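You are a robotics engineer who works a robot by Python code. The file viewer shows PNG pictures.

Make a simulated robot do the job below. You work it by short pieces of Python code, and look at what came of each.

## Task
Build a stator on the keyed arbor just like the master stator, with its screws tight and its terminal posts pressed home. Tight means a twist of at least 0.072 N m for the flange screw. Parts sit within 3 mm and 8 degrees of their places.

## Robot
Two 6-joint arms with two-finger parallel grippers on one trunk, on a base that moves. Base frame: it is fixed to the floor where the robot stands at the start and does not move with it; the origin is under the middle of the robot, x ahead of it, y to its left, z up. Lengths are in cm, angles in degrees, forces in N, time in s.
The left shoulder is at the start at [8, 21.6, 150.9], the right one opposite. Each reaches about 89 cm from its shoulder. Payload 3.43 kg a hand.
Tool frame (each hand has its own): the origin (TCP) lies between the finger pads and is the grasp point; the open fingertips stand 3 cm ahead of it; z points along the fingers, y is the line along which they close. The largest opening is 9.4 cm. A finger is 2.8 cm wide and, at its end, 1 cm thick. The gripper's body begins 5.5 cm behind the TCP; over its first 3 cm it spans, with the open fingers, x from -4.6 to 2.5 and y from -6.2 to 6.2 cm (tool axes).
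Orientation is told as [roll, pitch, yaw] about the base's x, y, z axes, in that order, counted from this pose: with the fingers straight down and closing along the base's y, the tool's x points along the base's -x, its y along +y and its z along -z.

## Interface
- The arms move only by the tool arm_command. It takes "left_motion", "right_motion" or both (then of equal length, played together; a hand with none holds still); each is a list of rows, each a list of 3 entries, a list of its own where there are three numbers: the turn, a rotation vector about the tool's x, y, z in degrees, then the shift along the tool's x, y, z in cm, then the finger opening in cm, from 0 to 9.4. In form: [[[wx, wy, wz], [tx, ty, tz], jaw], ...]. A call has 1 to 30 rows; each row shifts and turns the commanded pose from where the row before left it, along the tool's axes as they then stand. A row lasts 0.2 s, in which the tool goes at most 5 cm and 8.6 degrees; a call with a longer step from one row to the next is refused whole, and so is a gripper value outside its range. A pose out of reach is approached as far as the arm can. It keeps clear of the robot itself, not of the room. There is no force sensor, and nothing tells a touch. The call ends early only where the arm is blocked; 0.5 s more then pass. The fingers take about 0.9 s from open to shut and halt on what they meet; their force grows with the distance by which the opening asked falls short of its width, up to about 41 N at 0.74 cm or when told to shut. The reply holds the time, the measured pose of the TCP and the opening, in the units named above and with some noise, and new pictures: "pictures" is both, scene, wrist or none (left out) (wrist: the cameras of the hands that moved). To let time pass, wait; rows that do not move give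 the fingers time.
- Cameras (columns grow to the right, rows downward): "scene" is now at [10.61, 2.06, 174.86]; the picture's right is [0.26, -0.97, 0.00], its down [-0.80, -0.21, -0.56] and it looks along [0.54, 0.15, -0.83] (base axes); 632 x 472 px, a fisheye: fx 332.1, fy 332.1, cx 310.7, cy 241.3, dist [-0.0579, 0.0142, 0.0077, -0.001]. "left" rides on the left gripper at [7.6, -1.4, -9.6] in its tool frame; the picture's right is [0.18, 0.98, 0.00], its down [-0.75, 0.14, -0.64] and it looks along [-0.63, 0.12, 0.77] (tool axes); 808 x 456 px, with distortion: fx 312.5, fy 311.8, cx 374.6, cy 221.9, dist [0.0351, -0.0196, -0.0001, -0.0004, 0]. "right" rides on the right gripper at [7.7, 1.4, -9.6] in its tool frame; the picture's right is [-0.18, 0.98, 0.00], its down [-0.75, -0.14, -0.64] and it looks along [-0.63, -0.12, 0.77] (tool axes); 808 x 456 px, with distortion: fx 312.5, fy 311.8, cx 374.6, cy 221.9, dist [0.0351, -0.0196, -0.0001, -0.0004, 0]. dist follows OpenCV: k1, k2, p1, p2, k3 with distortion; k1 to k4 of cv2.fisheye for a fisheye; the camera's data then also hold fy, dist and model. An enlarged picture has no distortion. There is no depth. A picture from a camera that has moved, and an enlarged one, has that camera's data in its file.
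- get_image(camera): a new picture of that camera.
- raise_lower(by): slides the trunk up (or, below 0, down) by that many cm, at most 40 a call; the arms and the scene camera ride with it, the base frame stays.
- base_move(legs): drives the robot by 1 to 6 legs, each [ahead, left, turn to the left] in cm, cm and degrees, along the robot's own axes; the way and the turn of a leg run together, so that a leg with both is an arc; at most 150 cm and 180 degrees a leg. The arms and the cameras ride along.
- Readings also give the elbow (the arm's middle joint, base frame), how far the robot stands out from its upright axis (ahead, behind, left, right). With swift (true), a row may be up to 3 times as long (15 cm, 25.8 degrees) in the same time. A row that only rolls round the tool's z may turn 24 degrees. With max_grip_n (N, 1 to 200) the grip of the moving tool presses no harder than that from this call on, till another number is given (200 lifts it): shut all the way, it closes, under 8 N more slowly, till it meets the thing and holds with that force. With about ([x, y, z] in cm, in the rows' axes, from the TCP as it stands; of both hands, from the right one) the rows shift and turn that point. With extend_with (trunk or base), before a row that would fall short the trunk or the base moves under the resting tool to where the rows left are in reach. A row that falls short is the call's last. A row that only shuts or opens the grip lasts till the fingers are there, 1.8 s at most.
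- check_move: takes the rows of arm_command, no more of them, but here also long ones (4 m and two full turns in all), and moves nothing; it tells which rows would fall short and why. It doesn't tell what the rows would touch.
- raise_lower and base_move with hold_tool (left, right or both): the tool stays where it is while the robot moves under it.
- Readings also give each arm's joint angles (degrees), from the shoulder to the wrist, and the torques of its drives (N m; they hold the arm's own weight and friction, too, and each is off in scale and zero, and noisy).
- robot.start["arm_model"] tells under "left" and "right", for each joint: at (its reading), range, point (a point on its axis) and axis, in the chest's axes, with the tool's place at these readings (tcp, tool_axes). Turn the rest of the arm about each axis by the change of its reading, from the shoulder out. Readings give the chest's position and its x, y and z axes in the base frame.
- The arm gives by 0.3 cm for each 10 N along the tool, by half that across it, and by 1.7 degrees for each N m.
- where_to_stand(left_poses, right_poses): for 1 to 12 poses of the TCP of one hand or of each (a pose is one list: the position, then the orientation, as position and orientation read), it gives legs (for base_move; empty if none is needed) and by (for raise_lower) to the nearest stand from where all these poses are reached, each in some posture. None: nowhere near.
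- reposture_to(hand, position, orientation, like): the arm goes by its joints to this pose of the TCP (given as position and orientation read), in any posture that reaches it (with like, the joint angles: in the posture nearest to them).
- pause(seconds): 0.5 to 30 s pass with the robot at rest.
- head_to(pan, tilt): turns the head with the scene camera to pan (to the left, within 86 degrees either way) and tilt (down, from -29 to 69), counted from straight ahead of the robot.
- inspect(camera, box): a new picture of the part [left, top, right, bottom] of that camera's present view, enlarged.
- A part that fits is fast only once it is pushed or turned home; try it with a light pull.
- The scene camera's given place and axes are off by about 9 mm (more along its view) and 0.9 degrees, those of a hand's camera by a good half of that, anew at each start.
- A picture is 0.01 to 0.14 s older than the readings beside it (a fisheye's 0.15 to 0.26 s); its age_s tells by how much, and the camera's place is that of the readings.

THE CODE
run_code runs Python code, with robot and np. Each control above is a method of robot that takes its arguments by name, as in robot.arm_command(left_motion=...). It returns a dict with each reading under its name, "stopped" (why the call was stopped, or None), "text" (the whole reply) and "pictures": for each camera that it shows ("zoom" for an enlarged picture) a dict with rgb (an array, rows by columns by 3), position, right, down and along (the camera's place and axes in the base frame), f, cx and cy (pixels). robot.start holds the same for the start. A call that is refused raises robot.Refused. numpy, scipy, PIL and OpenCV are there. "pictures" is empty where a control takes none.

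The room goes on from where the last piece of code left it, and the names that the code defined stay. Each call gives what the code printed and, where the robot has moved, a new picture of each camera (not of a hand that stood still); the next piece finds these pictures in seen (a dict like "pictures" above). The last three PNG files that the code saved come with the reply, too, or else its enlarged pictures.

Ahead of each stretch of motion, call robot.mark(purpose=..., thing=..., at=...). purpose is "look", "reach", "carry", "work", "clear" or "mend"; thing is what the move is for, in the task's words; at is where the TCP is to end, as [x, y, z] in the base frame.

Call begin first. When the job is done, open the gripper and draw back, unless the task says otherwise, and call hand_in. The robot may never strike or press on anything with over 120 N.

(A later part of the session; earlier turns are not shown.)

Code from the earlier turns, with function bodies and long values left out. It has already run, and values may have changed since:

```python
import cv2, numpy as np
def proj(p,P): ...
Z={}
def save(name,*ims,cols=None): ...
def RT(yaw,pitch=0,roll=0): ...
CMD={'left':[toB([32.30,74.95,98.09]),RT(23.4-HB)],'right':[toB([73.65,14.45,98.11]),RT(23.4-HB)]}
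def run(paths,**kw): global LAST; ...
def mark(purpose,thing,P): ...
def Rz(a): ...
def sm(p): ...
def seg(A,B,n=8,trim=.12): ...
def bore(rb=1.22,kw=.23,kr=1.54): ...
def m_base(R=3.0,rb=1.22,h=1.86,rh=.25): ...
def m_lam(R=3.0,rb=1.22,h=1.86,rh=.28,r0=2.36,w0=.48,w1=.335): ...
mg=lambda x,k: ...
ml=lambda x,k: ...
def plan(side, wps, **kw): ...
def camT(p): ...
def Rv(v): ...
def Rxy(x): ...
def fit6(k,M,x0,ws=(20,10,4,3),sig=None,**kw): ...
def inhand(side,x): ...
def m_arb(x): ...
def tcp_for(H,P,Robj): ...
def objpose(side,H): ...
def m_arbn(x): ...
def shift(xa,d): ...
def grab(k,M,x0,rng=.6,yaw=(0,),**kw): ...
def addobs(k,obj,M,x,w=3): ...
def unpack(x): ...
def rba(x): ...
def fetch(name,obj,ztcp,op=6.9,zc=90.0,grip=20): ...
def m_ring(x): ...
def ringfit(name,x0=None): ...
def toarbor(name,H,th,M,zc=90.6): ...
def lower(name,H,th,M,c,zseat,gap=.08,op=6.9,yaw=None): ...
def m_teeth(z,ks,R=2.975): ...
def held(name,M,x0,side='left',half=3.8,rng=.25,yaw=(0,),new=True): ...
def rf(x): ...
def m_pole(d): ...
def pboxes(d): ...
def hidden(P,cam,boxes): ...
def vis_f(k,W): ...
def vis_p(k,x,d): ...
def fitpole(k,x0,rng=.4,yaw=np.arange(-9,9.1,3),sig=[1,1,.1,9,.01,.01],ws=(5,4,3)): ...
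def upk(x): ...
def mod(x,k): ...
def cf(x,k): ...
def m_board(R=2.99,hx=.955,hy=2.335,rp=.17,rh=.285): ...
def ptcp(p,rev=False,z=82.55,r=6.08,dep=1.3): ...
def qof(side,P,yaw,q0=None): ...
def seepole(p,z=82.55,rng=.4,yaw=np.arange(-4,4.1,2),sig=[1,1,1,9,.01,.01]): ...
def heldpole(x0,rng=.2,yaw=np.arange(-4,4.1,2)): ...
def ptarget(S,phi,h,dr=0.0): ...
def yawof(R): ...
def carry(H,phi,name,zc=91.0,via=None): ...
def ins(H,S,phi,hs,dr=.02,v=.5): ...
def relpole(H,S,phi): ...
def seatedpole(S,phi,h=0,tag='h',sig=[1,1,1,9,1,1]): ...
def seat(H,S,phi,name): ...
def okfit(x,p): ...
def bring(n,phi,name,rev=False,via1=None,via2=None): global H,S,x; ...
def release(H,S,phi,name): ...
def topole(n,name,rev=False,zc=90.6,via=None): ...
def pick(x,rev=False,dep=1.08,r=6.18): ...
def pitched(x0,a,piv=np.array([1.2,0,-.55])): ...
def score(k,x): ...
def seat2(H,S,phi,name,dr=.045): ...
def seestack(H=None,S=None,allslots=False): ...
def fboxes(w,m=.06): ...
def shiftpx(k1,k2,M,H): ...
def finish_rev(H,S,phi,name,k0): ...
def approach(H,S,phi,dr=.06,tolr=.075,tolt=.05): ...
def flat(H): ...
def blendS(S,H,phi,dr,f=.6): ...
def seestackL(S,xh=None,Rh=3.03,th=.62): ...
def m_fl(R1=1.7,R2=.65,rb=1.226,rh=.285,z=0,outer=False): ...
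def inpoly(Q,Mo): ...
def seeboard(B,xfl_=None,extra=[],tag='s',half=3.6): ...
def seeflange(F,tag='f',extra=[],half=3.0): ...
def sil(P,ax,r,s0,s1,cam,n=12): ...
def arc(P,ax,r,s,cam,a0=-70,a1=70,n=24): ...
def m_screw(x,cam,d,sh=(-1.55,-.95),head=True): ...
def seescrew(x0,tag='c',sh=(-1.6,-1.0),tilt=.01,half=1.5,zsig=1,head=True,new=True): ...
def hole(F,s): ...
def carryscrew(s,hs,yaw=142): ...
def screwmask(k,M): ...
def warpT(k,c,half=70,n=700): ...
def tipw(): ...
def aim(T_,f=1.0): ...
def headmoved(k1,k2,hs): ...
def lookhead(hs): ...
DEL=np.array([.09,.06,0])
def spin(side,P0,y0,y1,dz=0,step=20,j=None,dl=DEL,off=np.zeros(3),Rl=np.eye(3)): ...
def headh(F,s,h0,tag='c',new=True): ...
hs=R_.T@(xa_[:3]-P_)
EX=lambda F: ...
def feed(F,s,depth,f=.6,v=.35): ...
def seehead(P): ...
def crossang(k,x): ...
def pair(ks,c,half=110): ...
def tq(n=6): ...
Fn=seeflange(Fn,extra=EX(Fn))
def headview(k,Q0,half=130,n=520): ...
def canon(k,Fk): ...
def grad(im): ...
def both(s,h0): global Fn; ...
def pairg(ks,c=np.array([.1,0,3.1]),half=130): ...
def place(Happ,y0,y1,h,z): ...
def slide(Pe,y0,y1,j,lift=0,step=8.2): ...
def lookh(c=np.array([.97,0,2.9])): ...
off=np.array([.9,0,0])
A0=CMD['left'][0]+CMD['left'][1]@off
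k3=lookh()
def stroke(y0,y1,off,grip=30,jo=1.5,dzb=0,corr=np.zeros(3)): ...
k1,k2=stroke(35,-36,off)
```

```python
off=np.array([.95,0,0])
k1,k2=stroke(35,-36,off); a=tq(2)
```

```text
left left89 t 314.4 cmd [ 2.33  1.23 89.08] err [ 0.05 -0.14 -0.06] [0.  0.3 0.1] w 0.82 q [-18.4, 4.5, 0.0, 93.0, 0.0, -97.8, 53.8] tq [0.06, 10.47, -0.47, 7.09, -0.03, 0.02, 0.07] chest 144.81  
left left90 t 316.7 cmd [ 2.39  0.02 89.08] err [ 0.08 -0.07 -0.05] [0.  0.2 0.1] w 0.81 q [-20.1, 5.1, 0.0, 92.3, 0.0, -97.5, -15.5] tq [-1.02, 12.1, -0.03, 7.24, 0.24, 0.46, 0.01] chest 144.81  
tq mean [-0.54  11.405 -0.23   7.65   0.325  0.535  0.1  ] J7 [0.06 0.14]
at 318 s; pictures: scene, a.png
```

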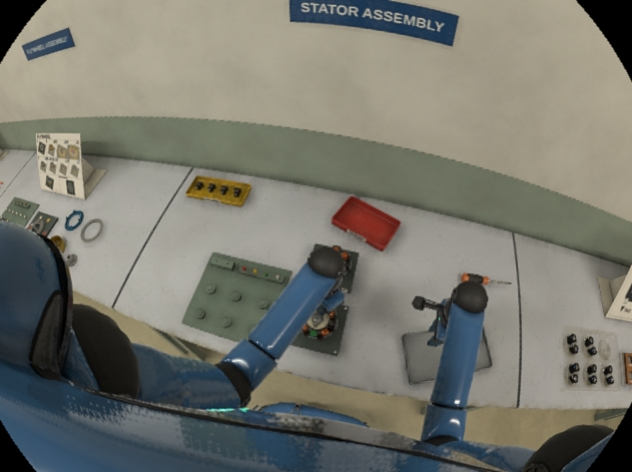

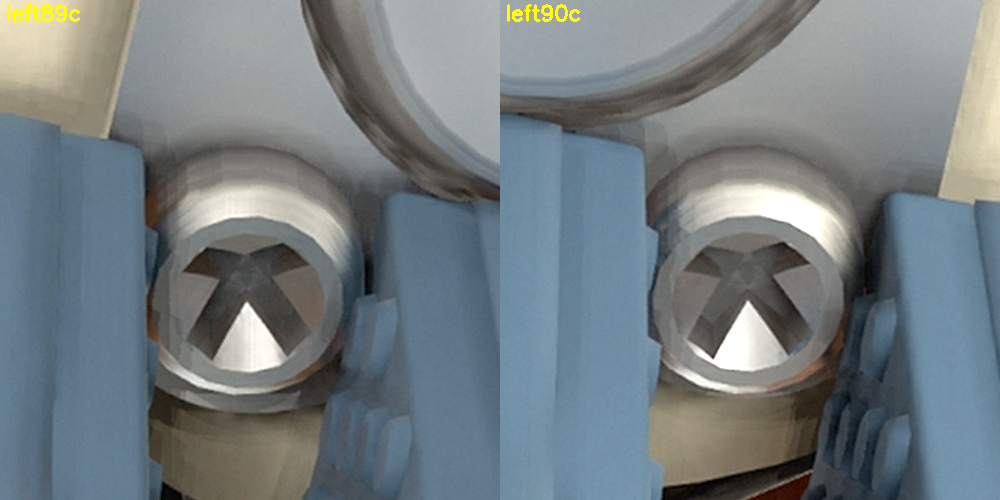

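```python
off=np.array([.92,0,0])
k1,k2=stroke(35,-36,off,dzb=-.04); a=tq(2)
```

```text
left left91 t 322.5 cmd [ 2.33  1.19 89.04] err [ 0.22 -0.04  0.1 ] [ 0.   0.1 -0. ] w 0.73 q [-18.4, 4.5, 0.0, 93.2, 0.0, -97.9, 53.8] tq [-0.36, 9.33, -0.16, 5.89, 0.01, -0.02, 0.03] chest 144.81  
left left92 t 324.8 cmd [ 2.39  0.02 89.04] err [ 0.07 -0.02  0.04] [0.1 0.2 0.2] w 0.72 q [-20.0, 5.1, 0.0, 92.5, 0.0, -97.7, -15.5] tq [-0.46, 7.77, -0.67, 6.01, 0.07, -0.36, -0.02] chest 144.92  
tq mean [ 0.07   8.115 -0.09   5.43   0.145 -0.43   0.095] J7 [0.08 0.11]
at 326 s; pictures: scene, a.png
```

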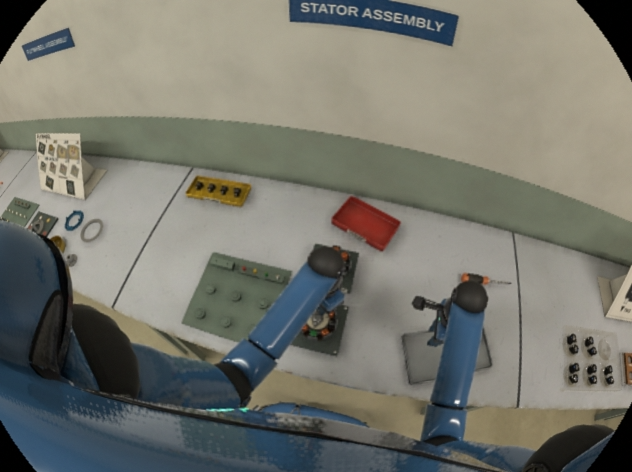

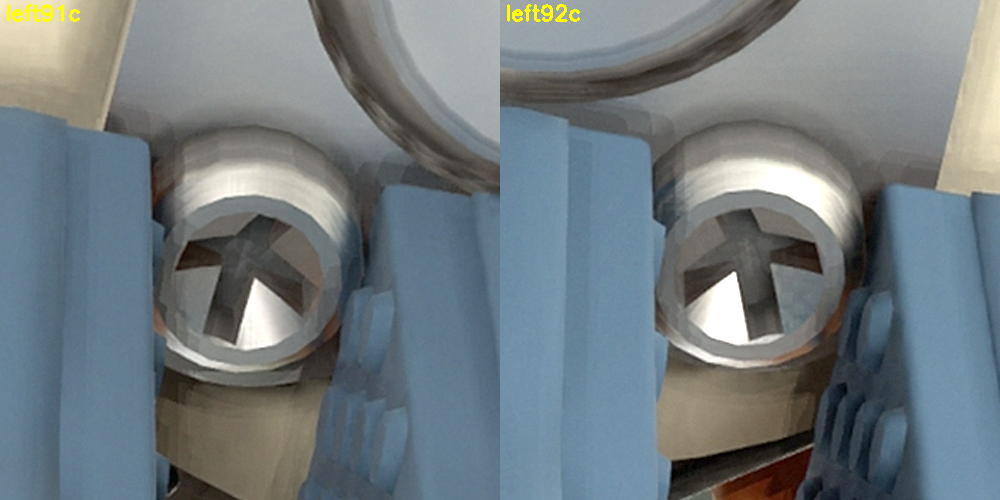

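```python
off=np.array([.95,0,0])
A0=CMD['left'][0]+CMD['left'][1]@off; P,R=CMD['left']
back=spin('left',A0,-36,4,dz=0,step=8.2,j=1.5,off=off)
mark('work','flange screw',P)
run({'left':[(P,R,1.5)]+back+[(back[-1][0],back[-1][1],0)]},max_grip_n=200)
k1=lookh(off+[0,0,2.9]); y=4; T7=[]
for i in range(4):
    A0=CMD['left'][0]+CMD['left'][1]@off; R=RT(y-8)
    r=run({'left':[(A0+(Rz(y-8)-Rz(y))@DEL-R@off,R,0)]}); y-=8; T7.append(r['left_joint torques'][6])
k2=lookh(off+[0,0,2.9]); save('a',pairg([k1,k2],off+[.07,0,3.0])); print(T7); a=tq(3)
```

```text
left left93 t 328.8 cmd [ 2.55  0.72 89.04] err [ 0.19 -0.01  0.04] [-0.1  0.2 -0.1] w 0.74 q [-18.8, 5.0, 0.0, 92.5, 0.2, -97.7, 23.0] tq [0.07, 8.81, -0.21, 6.23, -0.33, -0.2, 0.08] chest 144.93  
left left94 t 329.4 cmd [ 2.55  0.57 89.04] err [ 0.03 -0.   -0.02] [-0.1 -0.2 -0. ] w 0.75 q [-19.2, 4.7, 0.0, 92.9, 0.0, -97.3, 15.6] tq [-0.71, 9.28, -0.09, 6.51, 0.03, -0.41, -0.1] chest 144.92  
left left95 t 329.9 cmd [ 2.54  0.43 89.04] err [ 0.14 -0.09  0.06] [-0.4  0.1  0.3] w 0.75 q [-19.2, 4.9, 0.0, 92.7, 0.4, -97.5, 7.9] tq [0.47, 9.18, -0.58, 6.61, -0.11, -0.69, -0.05] chest 144.92  
left left96 t 330.4 cmd [ 2.51  0.28 89.04] err [ 0.06 -0.17  0.01] [0.  0.1 0.1] w 0.73 q [-19.6, 5.1, 0.0, 92.4, 0.0, -97.6, 0.0] tq [-0.53, 8.12, -0.5, 6.05, 0.25, -0.32, -0.04] chest 144.93  
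left left97 t 331.3 cmd [ 2.46  0.15 89.04] err [-0.04 -0.04  0.04] [0.  0.  0.2] w 0.74 q [-19.9, 5.0, 0.0, 92.6, 0.0, -97.6, -7.7] tq [-0.67, 9.87, -0.26, 6.35, 0.48, -0.16, 0.11] chest 144.91  
[-0.1, -0.05, -0.04, 0.11]
tq mean [-0.843 10.257 -0.44   6.733  0.423 -0.05   0.097] J7 [0.11 0.1  0.08]
at 333 s; pictures: scene, left, a.png
```

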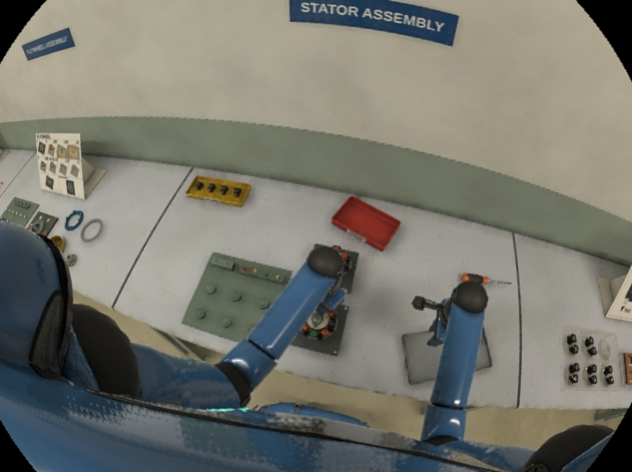

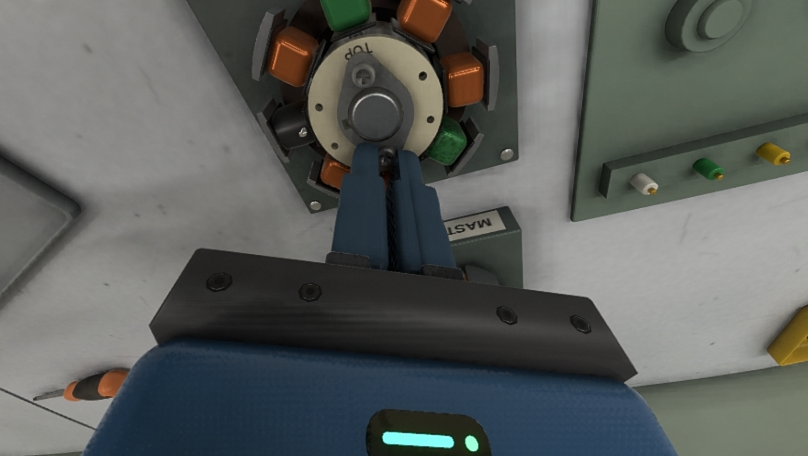

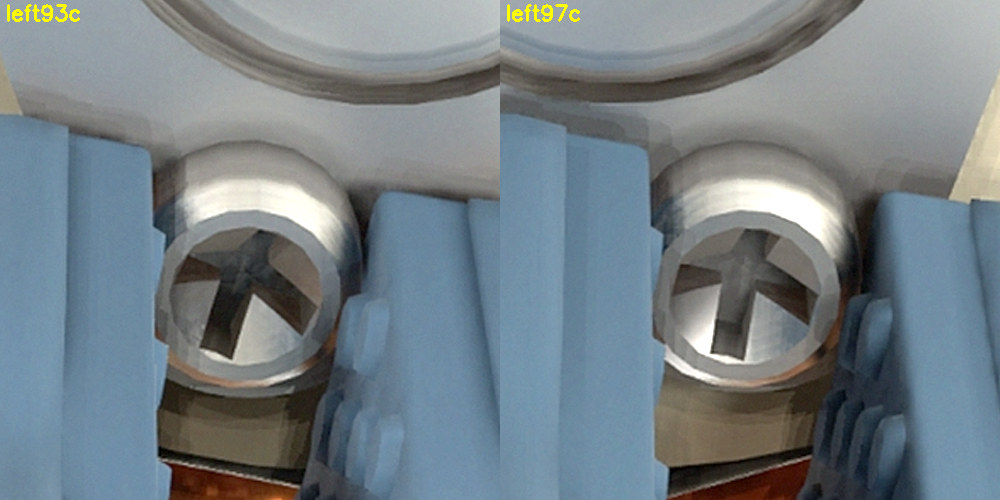

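```python
A0=CMD['left'][0]+CMD['left'][1]@off; R=RT(y-8)
r=run({'left':[(A0+(Rz(y-8)-Rz(y))@DEL-R@off,R,0)]}); y-=8
k3=lookh(off+[0,0,2.9]); save('a',pairg([k1,k2,k3],off+[.07,0,3.0]))
def crossang(k,c,R=None):
    "angle of the cross in the tool frame (mod 90), from the head's top plane"
    q=camT(Z[k]); n=300; t=(np.arange(n)-n/2)/n*1.2; X,Y=np.meshgrid(-t,t,indexing='ij')
    uv=proj(q,np.c_[c[0]+X.ravel(),c[1]+Y.ravel(),np.full(n*n,c[2])]).astype(np.float32).reshape(n,n,2)
    im=cv2.remap(np.ascontiguousarray(Z[k]['rgb']),uv[...,0],uv[...,1],cv2.INTER_CUBIC).astype(float)
    im=(255*(np.clip(im/np.percentile(im,90)*.7,0,1))**.8).astype(np.uint8); return cv2.resize(im,(500,500),interpolation=cv2.INTER_CUBIC)
save('b',np.hstack([crossang(k,[.95,0,2.85]) for k in ['left91c','left92c',k1]]+[]) ); save('c',np.hstack([crossang(k,[.95,0,2.85]) for k in [k1,k2,k3]]))
```

```text
left left98 t 333.4 cmd [ 2.39  0.02 89.04] err [0.16 0.01 0.07] [ 0.2 -0.1  0.3] w 0.8 q [-20.3, 5.0, 0.0, 92.6, -0.3, -97.6, -15.2] tq [-1.41, 9.72, -0.2, 7.38, 0.65, -0.14, -0.02] chest 144.91
at 333 s; pictures: scene, left, a.png, b.png, c.png
```

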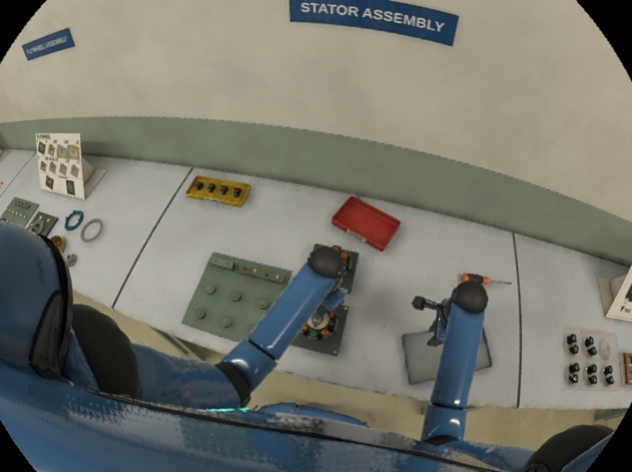

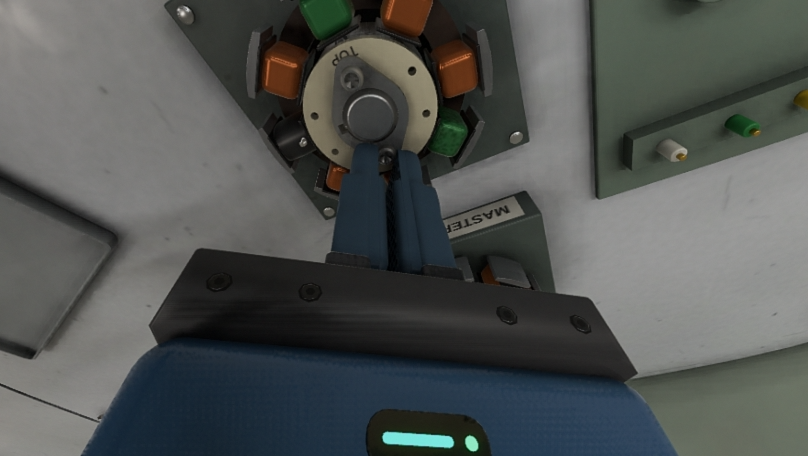

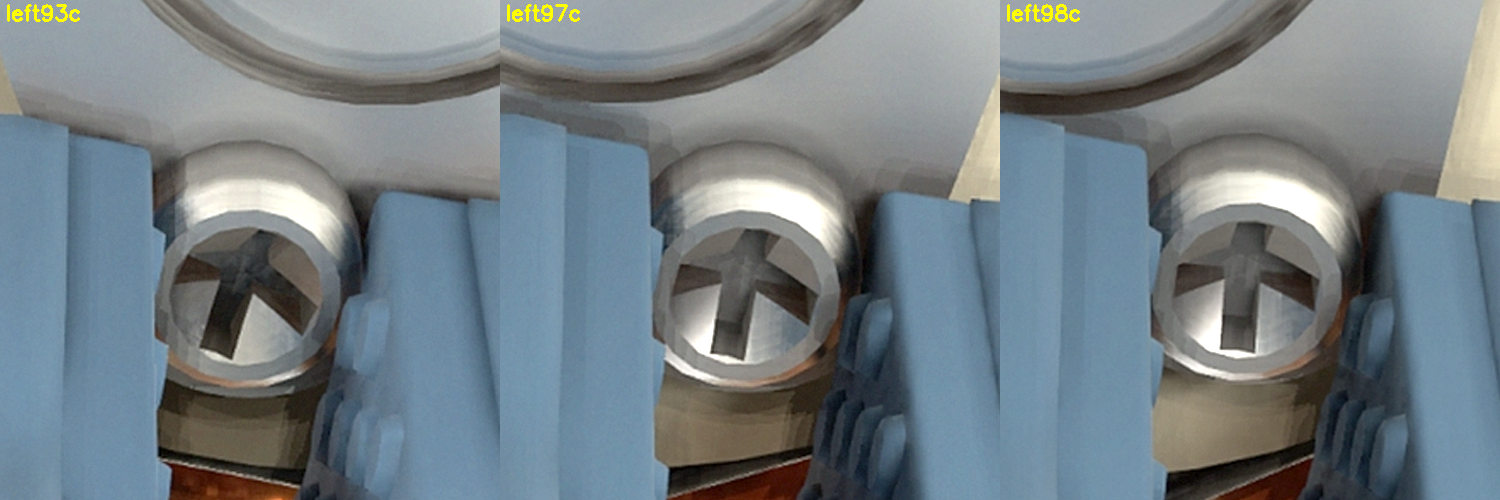

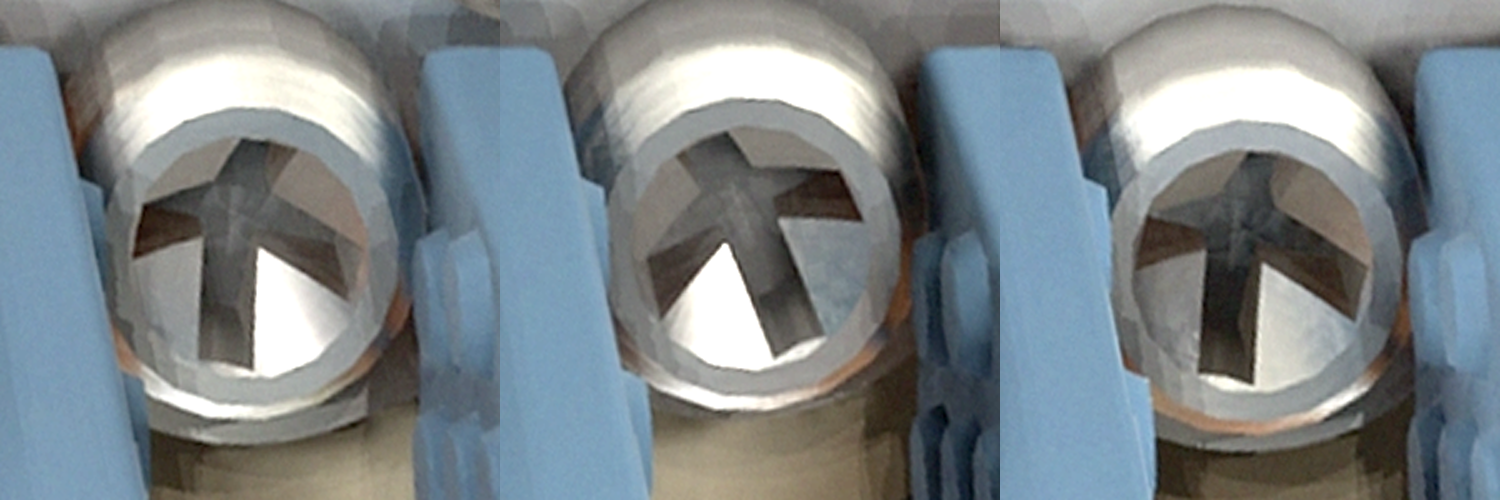

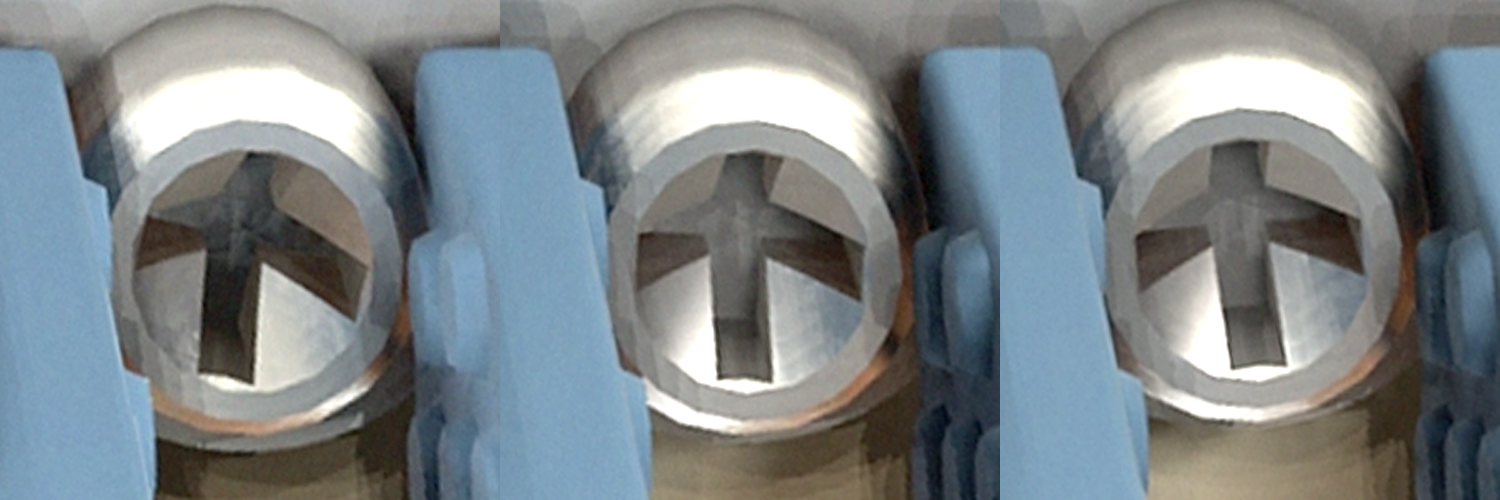

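```python
P,R=CMD['left']; P=P.copy()
Hn=np.array([-2.13,0.70,86.6])
Pe=place(Hn,41,142,np.array([-.03,0]),90.0); Pm=place(Hn,41,30,np.array([-.03,0]),90.05); print(Pe,Pm)
mark('reach','flange screw',Pe)
path=[(P,R,1.6),(P+[0,0,.35],R,1.6),(P+[-.05,0,.8],RT(-33),1.6)]
A=P+[-.05,0,1.0]
for i,t in enumerate([.06,.18,.34,.5,.66,.82,.94,1]): path.append((A+(Pm-A)*t,RT(-33+63*(i+1)/8),1.7))
ys=[45,67,89,111,130,142]
for i,y in enumerate(ys): path.append((place(Hn,41,y,np.array([-.03,0]),90.05-.05*(i+1)/6),RT(y),1.7))
run({'left':path})
x,h=both(-1,.8)
```

```text
[-2.243  0.585 90.   ] [-2.137  0.678 90.05 ]
left left99 t 337.6 cmd [-2.24  0.59 90.  ] err [-0.03 -0.12  0.14] [ 0.   0.2 -0.1] w 1.7 q [-22.0, -1.9, 0.0, 102.3, 0.0, -100.6, 164.2] tq [-0.08, 7.36, 0.14, 6.59, 0.05, 0.02, 0.08] chest 144.92  
fit [-0.37   0.83  85.698 -0.995  0.022  0.28 ] n 198 of 207 med 0.12 inl 0.93
fit [-2.17   0.872 86.412 -0.    -0.   ] n 87 of 87 med 0.21 inl 0.99
head top over flange: free [0.063 0.01  0.714] on the axis [0.017 0.033 0.626]
head [-2.17   0.872 86.412] in tool [-0.119 -0.271  3.588] flange in tool z 4.302
at 338 s; pictures: scene, left, f.png, c.png
```

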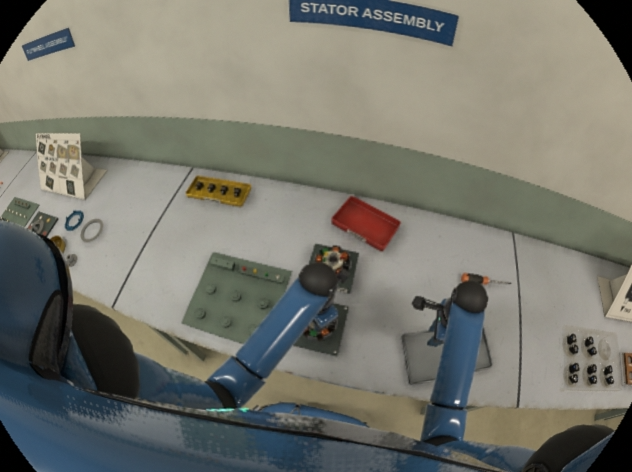

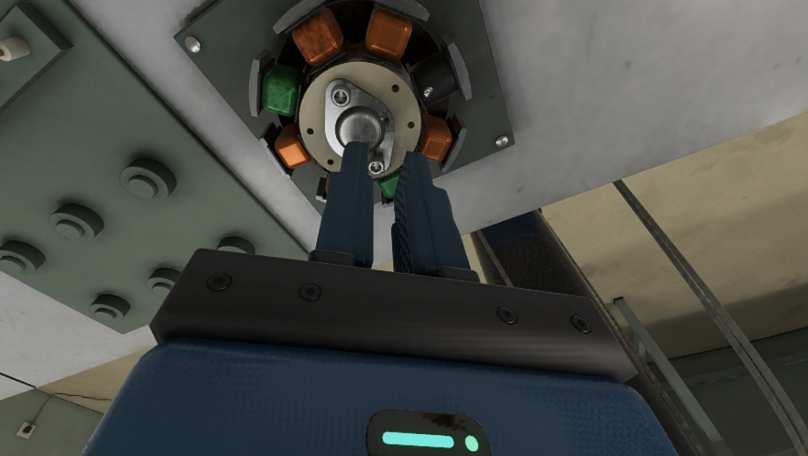

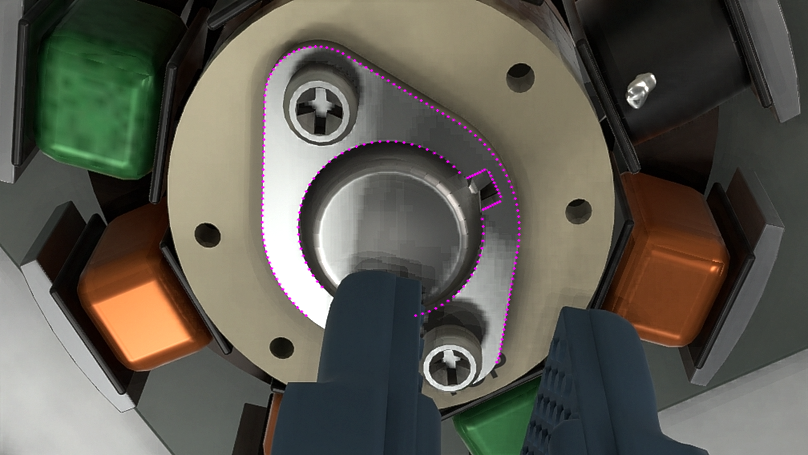

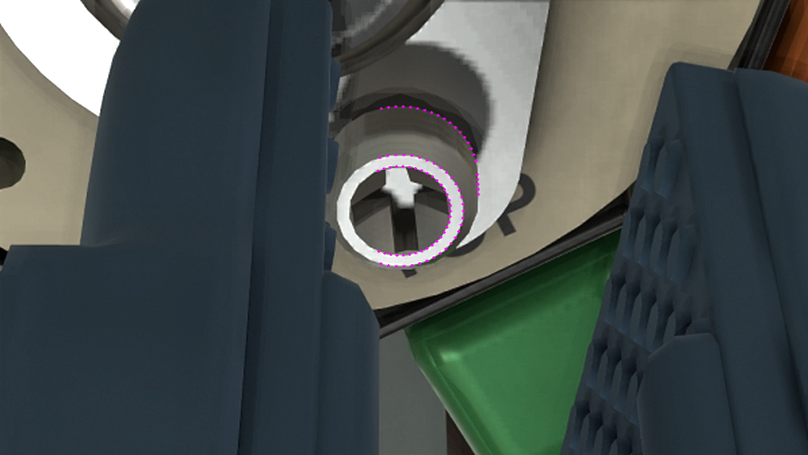

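```python
xf_=headh(Fn,1,.42,tag='n')
R=CMD['left'][1]; P=CMD['left'][0].copy()
P0=P+R@np.array([-.08,-.23,0])+[0,0,-.62]
mark('work','flange screw',P0)
run({'left':[(np.r_[(P0[:2]*.8+P[:2]*.2),P[2]-.12],R,1.7),(P0+[0,0,.25],R,1.7),(P0+[0,0,.07],R,1.7),(P0,R,1.7),(P0,R,1.7)]})
x,h=both(-1,.72)
```

```text
fit [ 1.531  0.742 86.125  0.    -0.   ] n 126 of 140 med 0.23 inl 0.91
head top over flange: free [ 0.039 -0.055  0.428] on the axis [-0.008 -0.008  0.237]
left left100 t 339.4 cmd [-2.16  0.82 89.38] err [-0.04 -0.12  0.  ] [0.  0.2 0. ] w 1.7 q [-21.6, -2.0, 0.0, 101.2, 0.0, -99.4, 163.9] tq [-0.32, 7.09, -0.36, 6.37, 0.06, -0.03, 0.07] chest 144.92  
fit [-0.326  0.836 85.736 -1.123  0.055  0.165] n 185 of 197 med 0.15 inl 0.95
fit [-2.136  0.889 86.424 -0.    -0.   ] n 121 of 124 med 0.23 inl 0.98
head top over flange: free [0.053 0.016 0.688] on the axis [0.016 0.034 0.621]
head [-2.136  0.889 86.424] in tool [-0.023 -0.075  2.956] flange in tool z 3.644
at 339 s; pictures: scene, left, f.png, c.png
```

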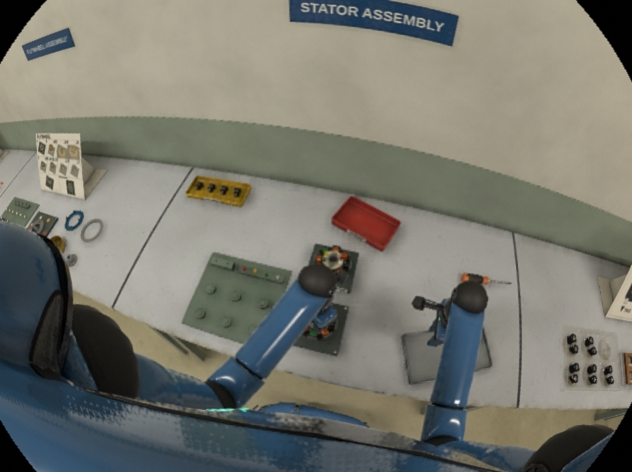

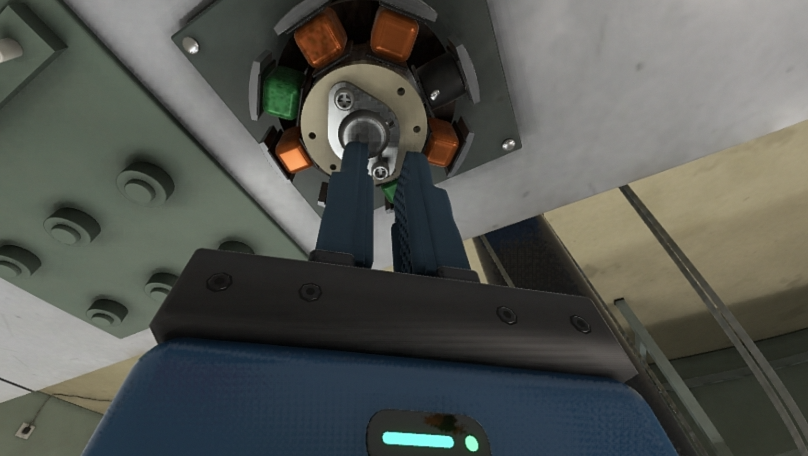

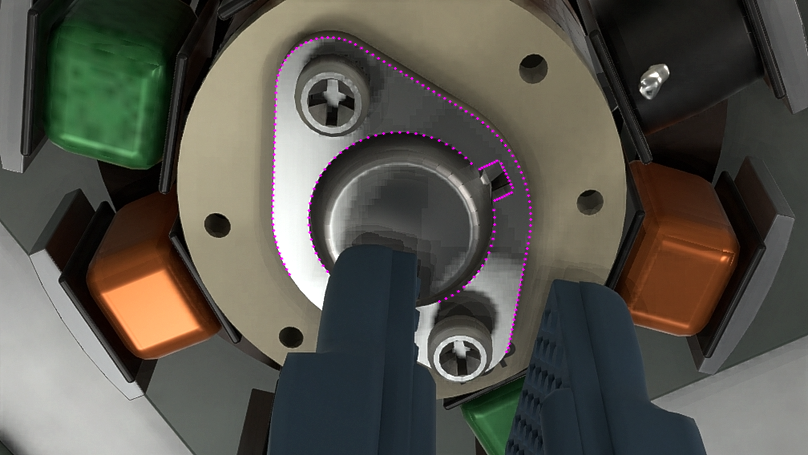

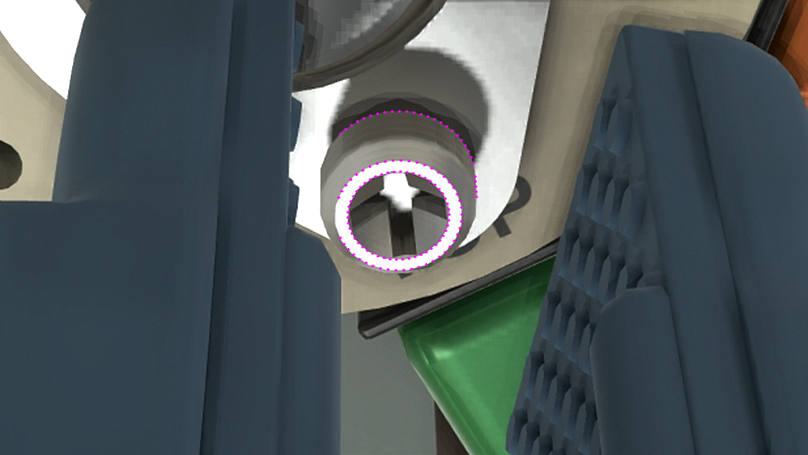

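```python
def longstroke(h,zf,zt=3.58,grip=12,y1=-184,back=142):
    "centre on the head (seen at tool point h, flange at tool z=zf), grip, turn, open, unwind"
    P,R=CMD['left']; P=P.copy()
    P0=P+R@np.array([(h[0]+.03)*.7,h[1]*.7,0])+[0,0,(zt-zf)*.8]
    mark('work','flange screw',P0)
    run({'left':[(P0,R,1.7),(P0,R,0)]},max_grip_n=grip)
    k1=lookhead(hs); dl=DEL+np.array([-.03,0,0])
    run({'left':spin('left',P0,142,y1,dz=-.06,step=22,dl=dl)})
    k2=lookhead(hs); save('a',pairg([k1,k2]))
    if back is not None:
        P,R=CMD['left']; P=P.copy(); sp=spin('left',P+[0,0,.14],y1,back,dz=0,step=23.5,j=1.7,dl=dl)
        sp[0]=(sp[0][0]-[0,0,.07],)+sp[0][1:]
        for i,dz in((-2,.04),(-1,.08)): sp[i]=(sp[i][0]-[0,0,dz],)+sp[i][1:]
        run({'left':[(P,R,1.7)]+sp})
longstroke(h,CMD['left'][0][2]-Fn[2])
x,h=both(-1,.62)
```

```text
left left101 t 340.7 cmd [-2.13  0.85 89.33] err [ 0.08 -0.09 -0.04] [0.1 0.3 0. ] w 0.82 q [-21.5, -2.1, 0.0, 101.0, 0.0, -99.2, 163.8] tq [0.14, 7.53, -0.1, 7.15, -0.1, 0.11, 0.1] chest 144.91  
left left102 t 344.6 cmd [-2.11  0.81 89.27] err [ 0.05 -0.09  0.01] [ 0.1 -0.2  0. ] w 0.78 q [-21.6, -2.3, 0.0, 101.2, -0.1, -98.8, -162.0] tq [-0.48, 7.72, -0.55, 7.42, -0.04, 0.08, 0.15] chest 144.92  
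left left103 t 348.4 cmd [-2.13  0.85 89.33] err [-0.13 -0.05  0.08] [-0.   0.3  0.5] w 1.66 q [-21.4, -2.1, 0.0, 101.2, 0.1, -99.3, 164.1] tq [0.67, 8.26, 0.22, 6.14, 0.0, 0.09, 0.01] chest 144.92  
fit [-0.302  0.75  85.726 -1.245  0.111  0.102] n 181 of 197 med 0.15 inl 0.93
fit [-2.117  0.813 86.332  0.    -0.   ] n 132 of 133 med 0.2 inl 1.0
head top over flange: free [0.048 0.022 0.607] on the axis [0.017 0.036 0.549]
head [-2.117  0.813 86.332] in tool [0.034 0.026 2.996] flange in tool z 3.603
at 348 s; pictures: scene, a.png, f.png, c.png
```

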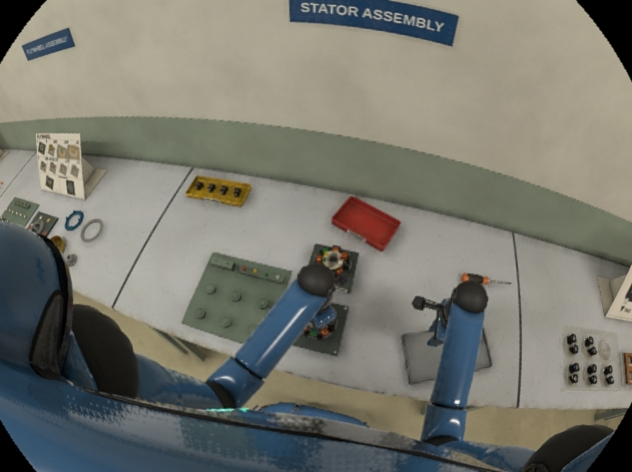

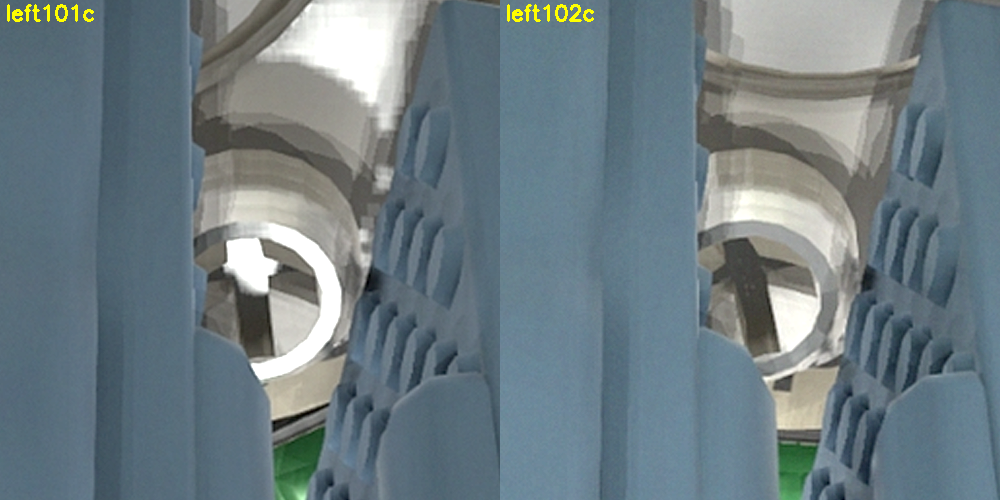

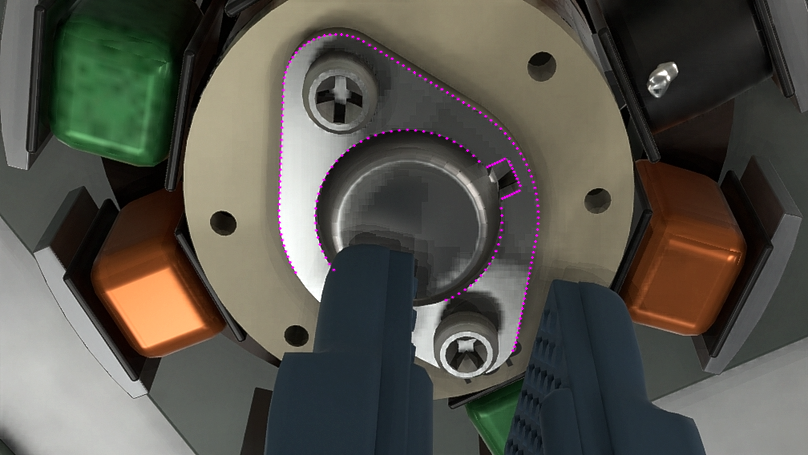

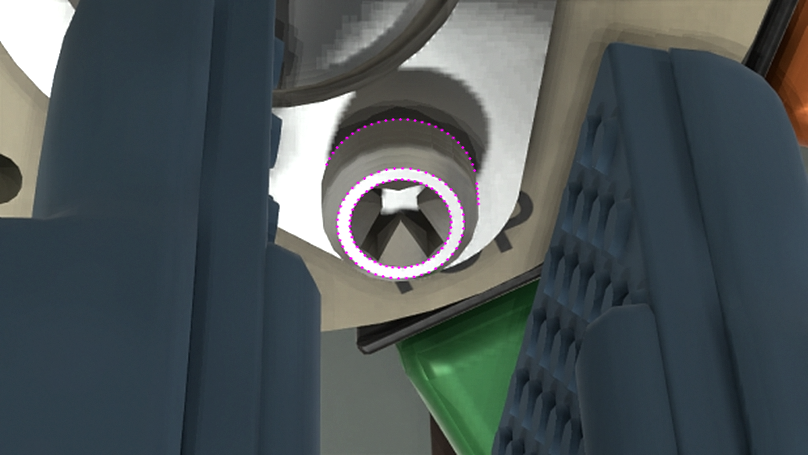

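```python
longstroke(h,CMD['left'][0][2]-Fn[2],zt=3.5)
x,h=both(-1,.55)
```

```text
left left104 t 349.5 cmd [-2.1   0.81 89.25] err [-0.12 -0.06  0.11] [-0.1  0.2  0.1] w 0.82 q [-21.4, -1.9, 0.0, 100.9, 0.1, -99.3, 163.7] tq [0.23, 8.2, -0.56, 6.22, -0.22, 0.08, 0.14] chest 144.84  
left left105 t 353.1 cmd [-2.08  0.77 89.19] err [-0.03 -0.04  0.16] [ 0.2  0.1 -0.1] w 0.78 q [-21.6, -2.0, 0.0, 100.9, -0.2, -99.1, -162.2] tq [0.61, 9.53, -0.84, 7.46, -0.41, 0.31, 0.02] chest 144.84  
left left106 t 357.2 cmd [-2.1   0.81 89.25] err [ 0.04 -0.09  0.03] [0.1 0.  0.3] w 1.68 q [-21.6, -2.0, 0.0, 101.1, -0.1, -99.0, 164.2] tq [-0.29, 6.7, -0.39, 6.55, -0.06, 0.09, 0.08] chest 144.84  
fit [-0.326  0.774 85.731 -1.39  -0.023  0.172] n 184 of 197 med 0.16 inl 0.93
fit [-2.137  0.846 86.272 -0.    -0.   ] n 128 of 132 med 0.19 inl 0.99
head top over flange: free [0.052 0.027 0.541] on the axis [0.02  0.042 0.482]
head [-2.137  0.846 86.272] in tool [-0.047 -0.006  2.974] flange in tool z 3.516
at 357 s; pictures: scene, a.png, f.png, c.png
```

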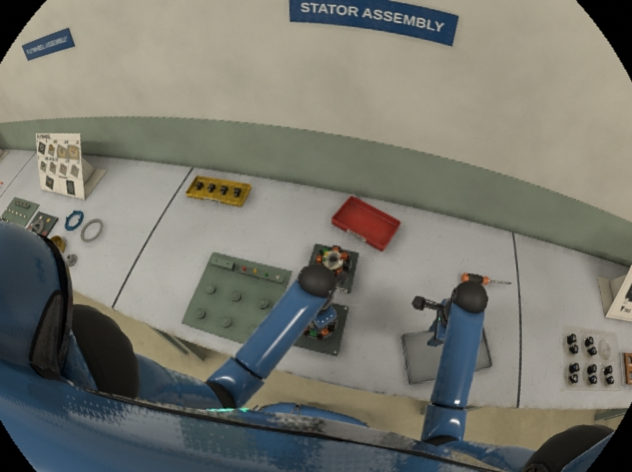

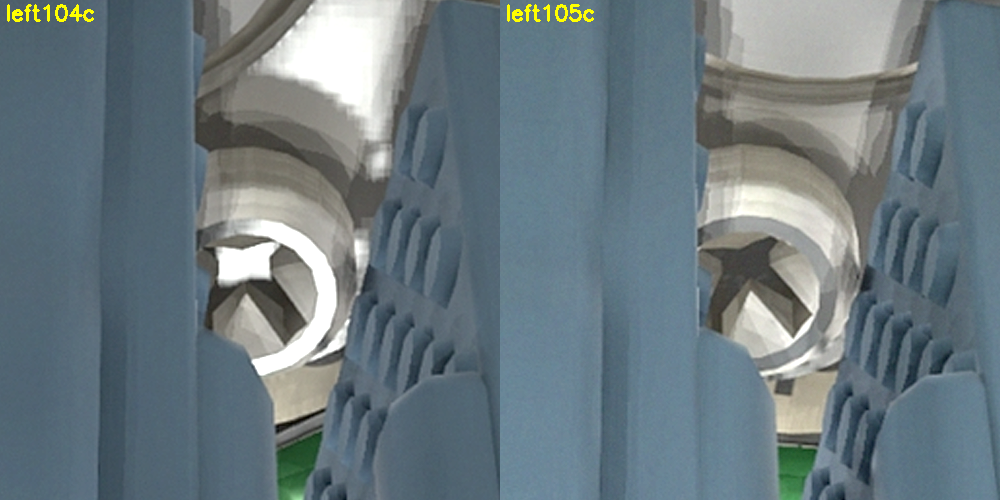

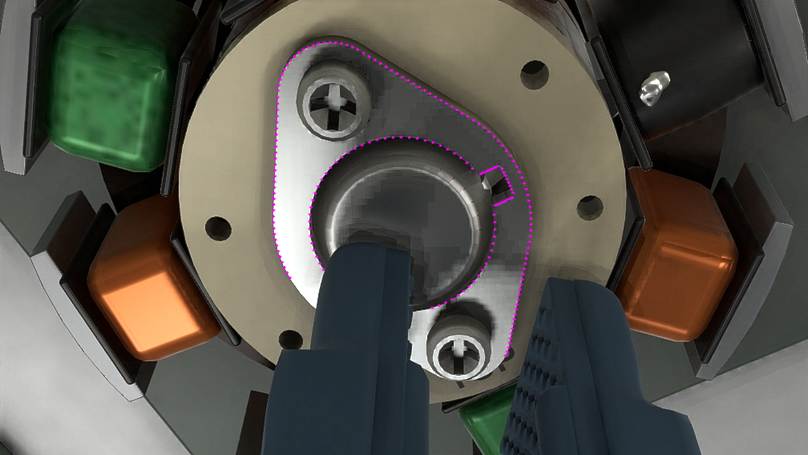

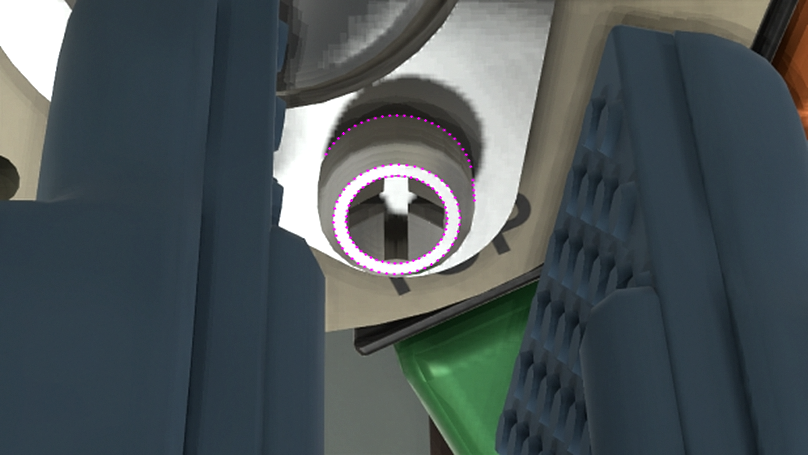

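```python
longstroke(h,CMD['left'][0][2]-Fn[2],zt=3.42,back=None)
```

```text
left left107 t 358.5 cmd [-2.11  0.82 89.17] err [-0.02 -0.06  0.06] [ 0.2 -0.1  0.2] w 0.81 q [-21.7, -2.1, 0.0, 101.0, -0.2, -98.9, 164.2] tq [-1.16, 6.15, -0.49, 5.98, 0.25, -0.46, 0.09] chest 144.77  
left left108 t 362.1 cmd [-2.09  0.78 89.11] err [-0.04 -0.01  0.17] [0.1 0.2 0.2] w 0.82 q [-21.6, -1.9, 0.0, 100.9, 0.0, -99.2, -161.9] tq [-0.26, 7.12, 0.07, 6.36, 0.41, 0.11, 0.03] chest 144.77
at 362 s; pictures: scene, left, a.png
```

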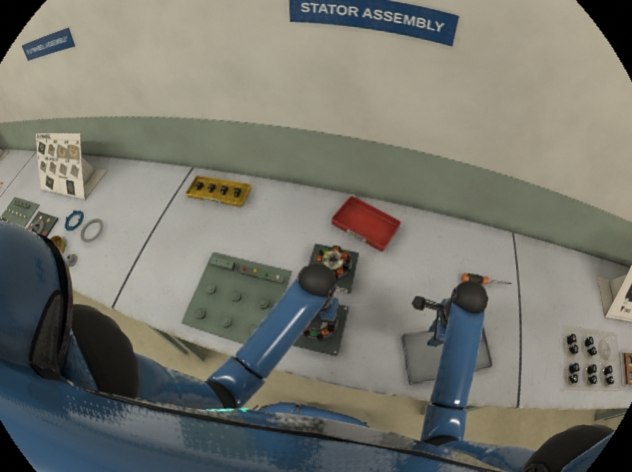

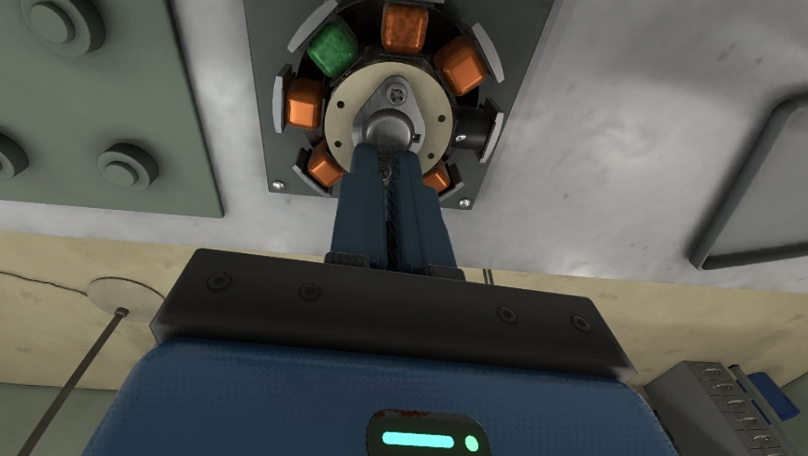

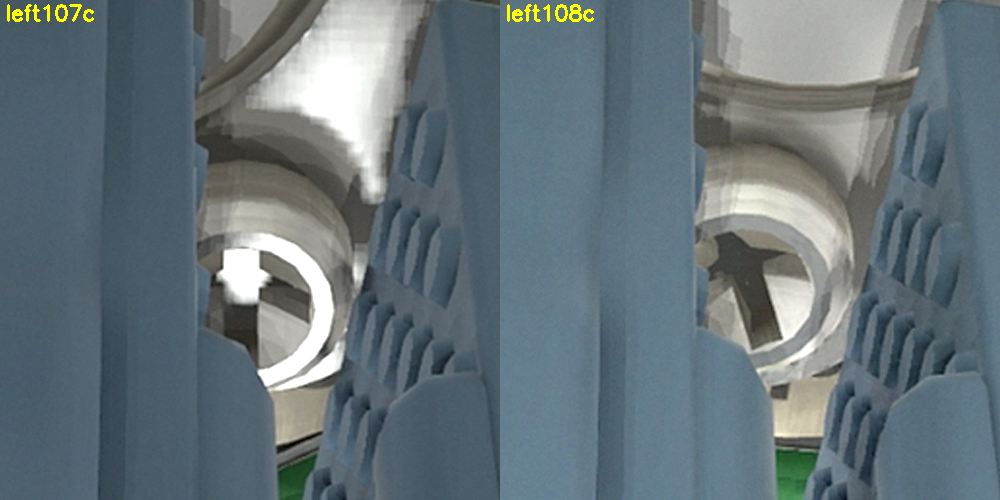

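```python
P,R=CMD['left']; P=P.copy(); dl=DEL+np.array([-.03,0,0])
Hn=np.array([-2.137,0.846,86.2]); HO=np.array([-1.12,0,0])
Pe=place(Hn,142,35,HO,89.45); print(Pe)
mark('work','flange screw',Pe)
sp=spin('left',P+[0,0,.32],-184,-2,dz=0,step=23.5,j=1.7,dl=dl)
# keep the roll going into the shift
sp=[(P+(Rz(y)-Rz(-184))@dl+[0,0,min(.32,.2+.06*i)],RT(y),1.7) for i,y in enumerate([-174,-152,-129,-106,-83,-60,-37,-16,-2])]
A=sp[-1][0]
for t,y in zip([.15,.4,.65,.87,1],[6,14,22,30,35]): sp.append((A+(Pe-A)*t,RT(y),1.7))
run({'left':[(P,R,1.7),(P+[0,0,.14],R,1.7)]+sp})
x,h=both(-1,.48)
```

```text
[-2.907  0.296 89.45 ]
left left109 t 366.0 cmd [-2.91  0.3  89.45] err [ 0.02 -0.13  0.18] [0.  0.1 0.1] w 1.73 q [-22.8, -2.8, 0.0, 102.5, 0.0, -99.7, 58.3] tq [-0.05, 6.15, 0.23, 6.18, 0.11, 0.04, 0.09] chest 144.77  
fit [-0.249  0.669 85.749 -1.057 -0.044  0.108] n 52 of 63 med 0.1 inl 0.81
fit [-2.031  0.802 86.104  0.    -0.   ] n 81 of 86 med 0.22 inl 0.96
head top over flange: free [0.08  0.099 0.355] on the axis [-0.007  0.007  0.548]
head [-2.031  0.802 86.104] in tool [-1.007 -0.089  3.346] flange in tool z 3.701
at 366 s; pictures: scene, left, f.png, c.png
```

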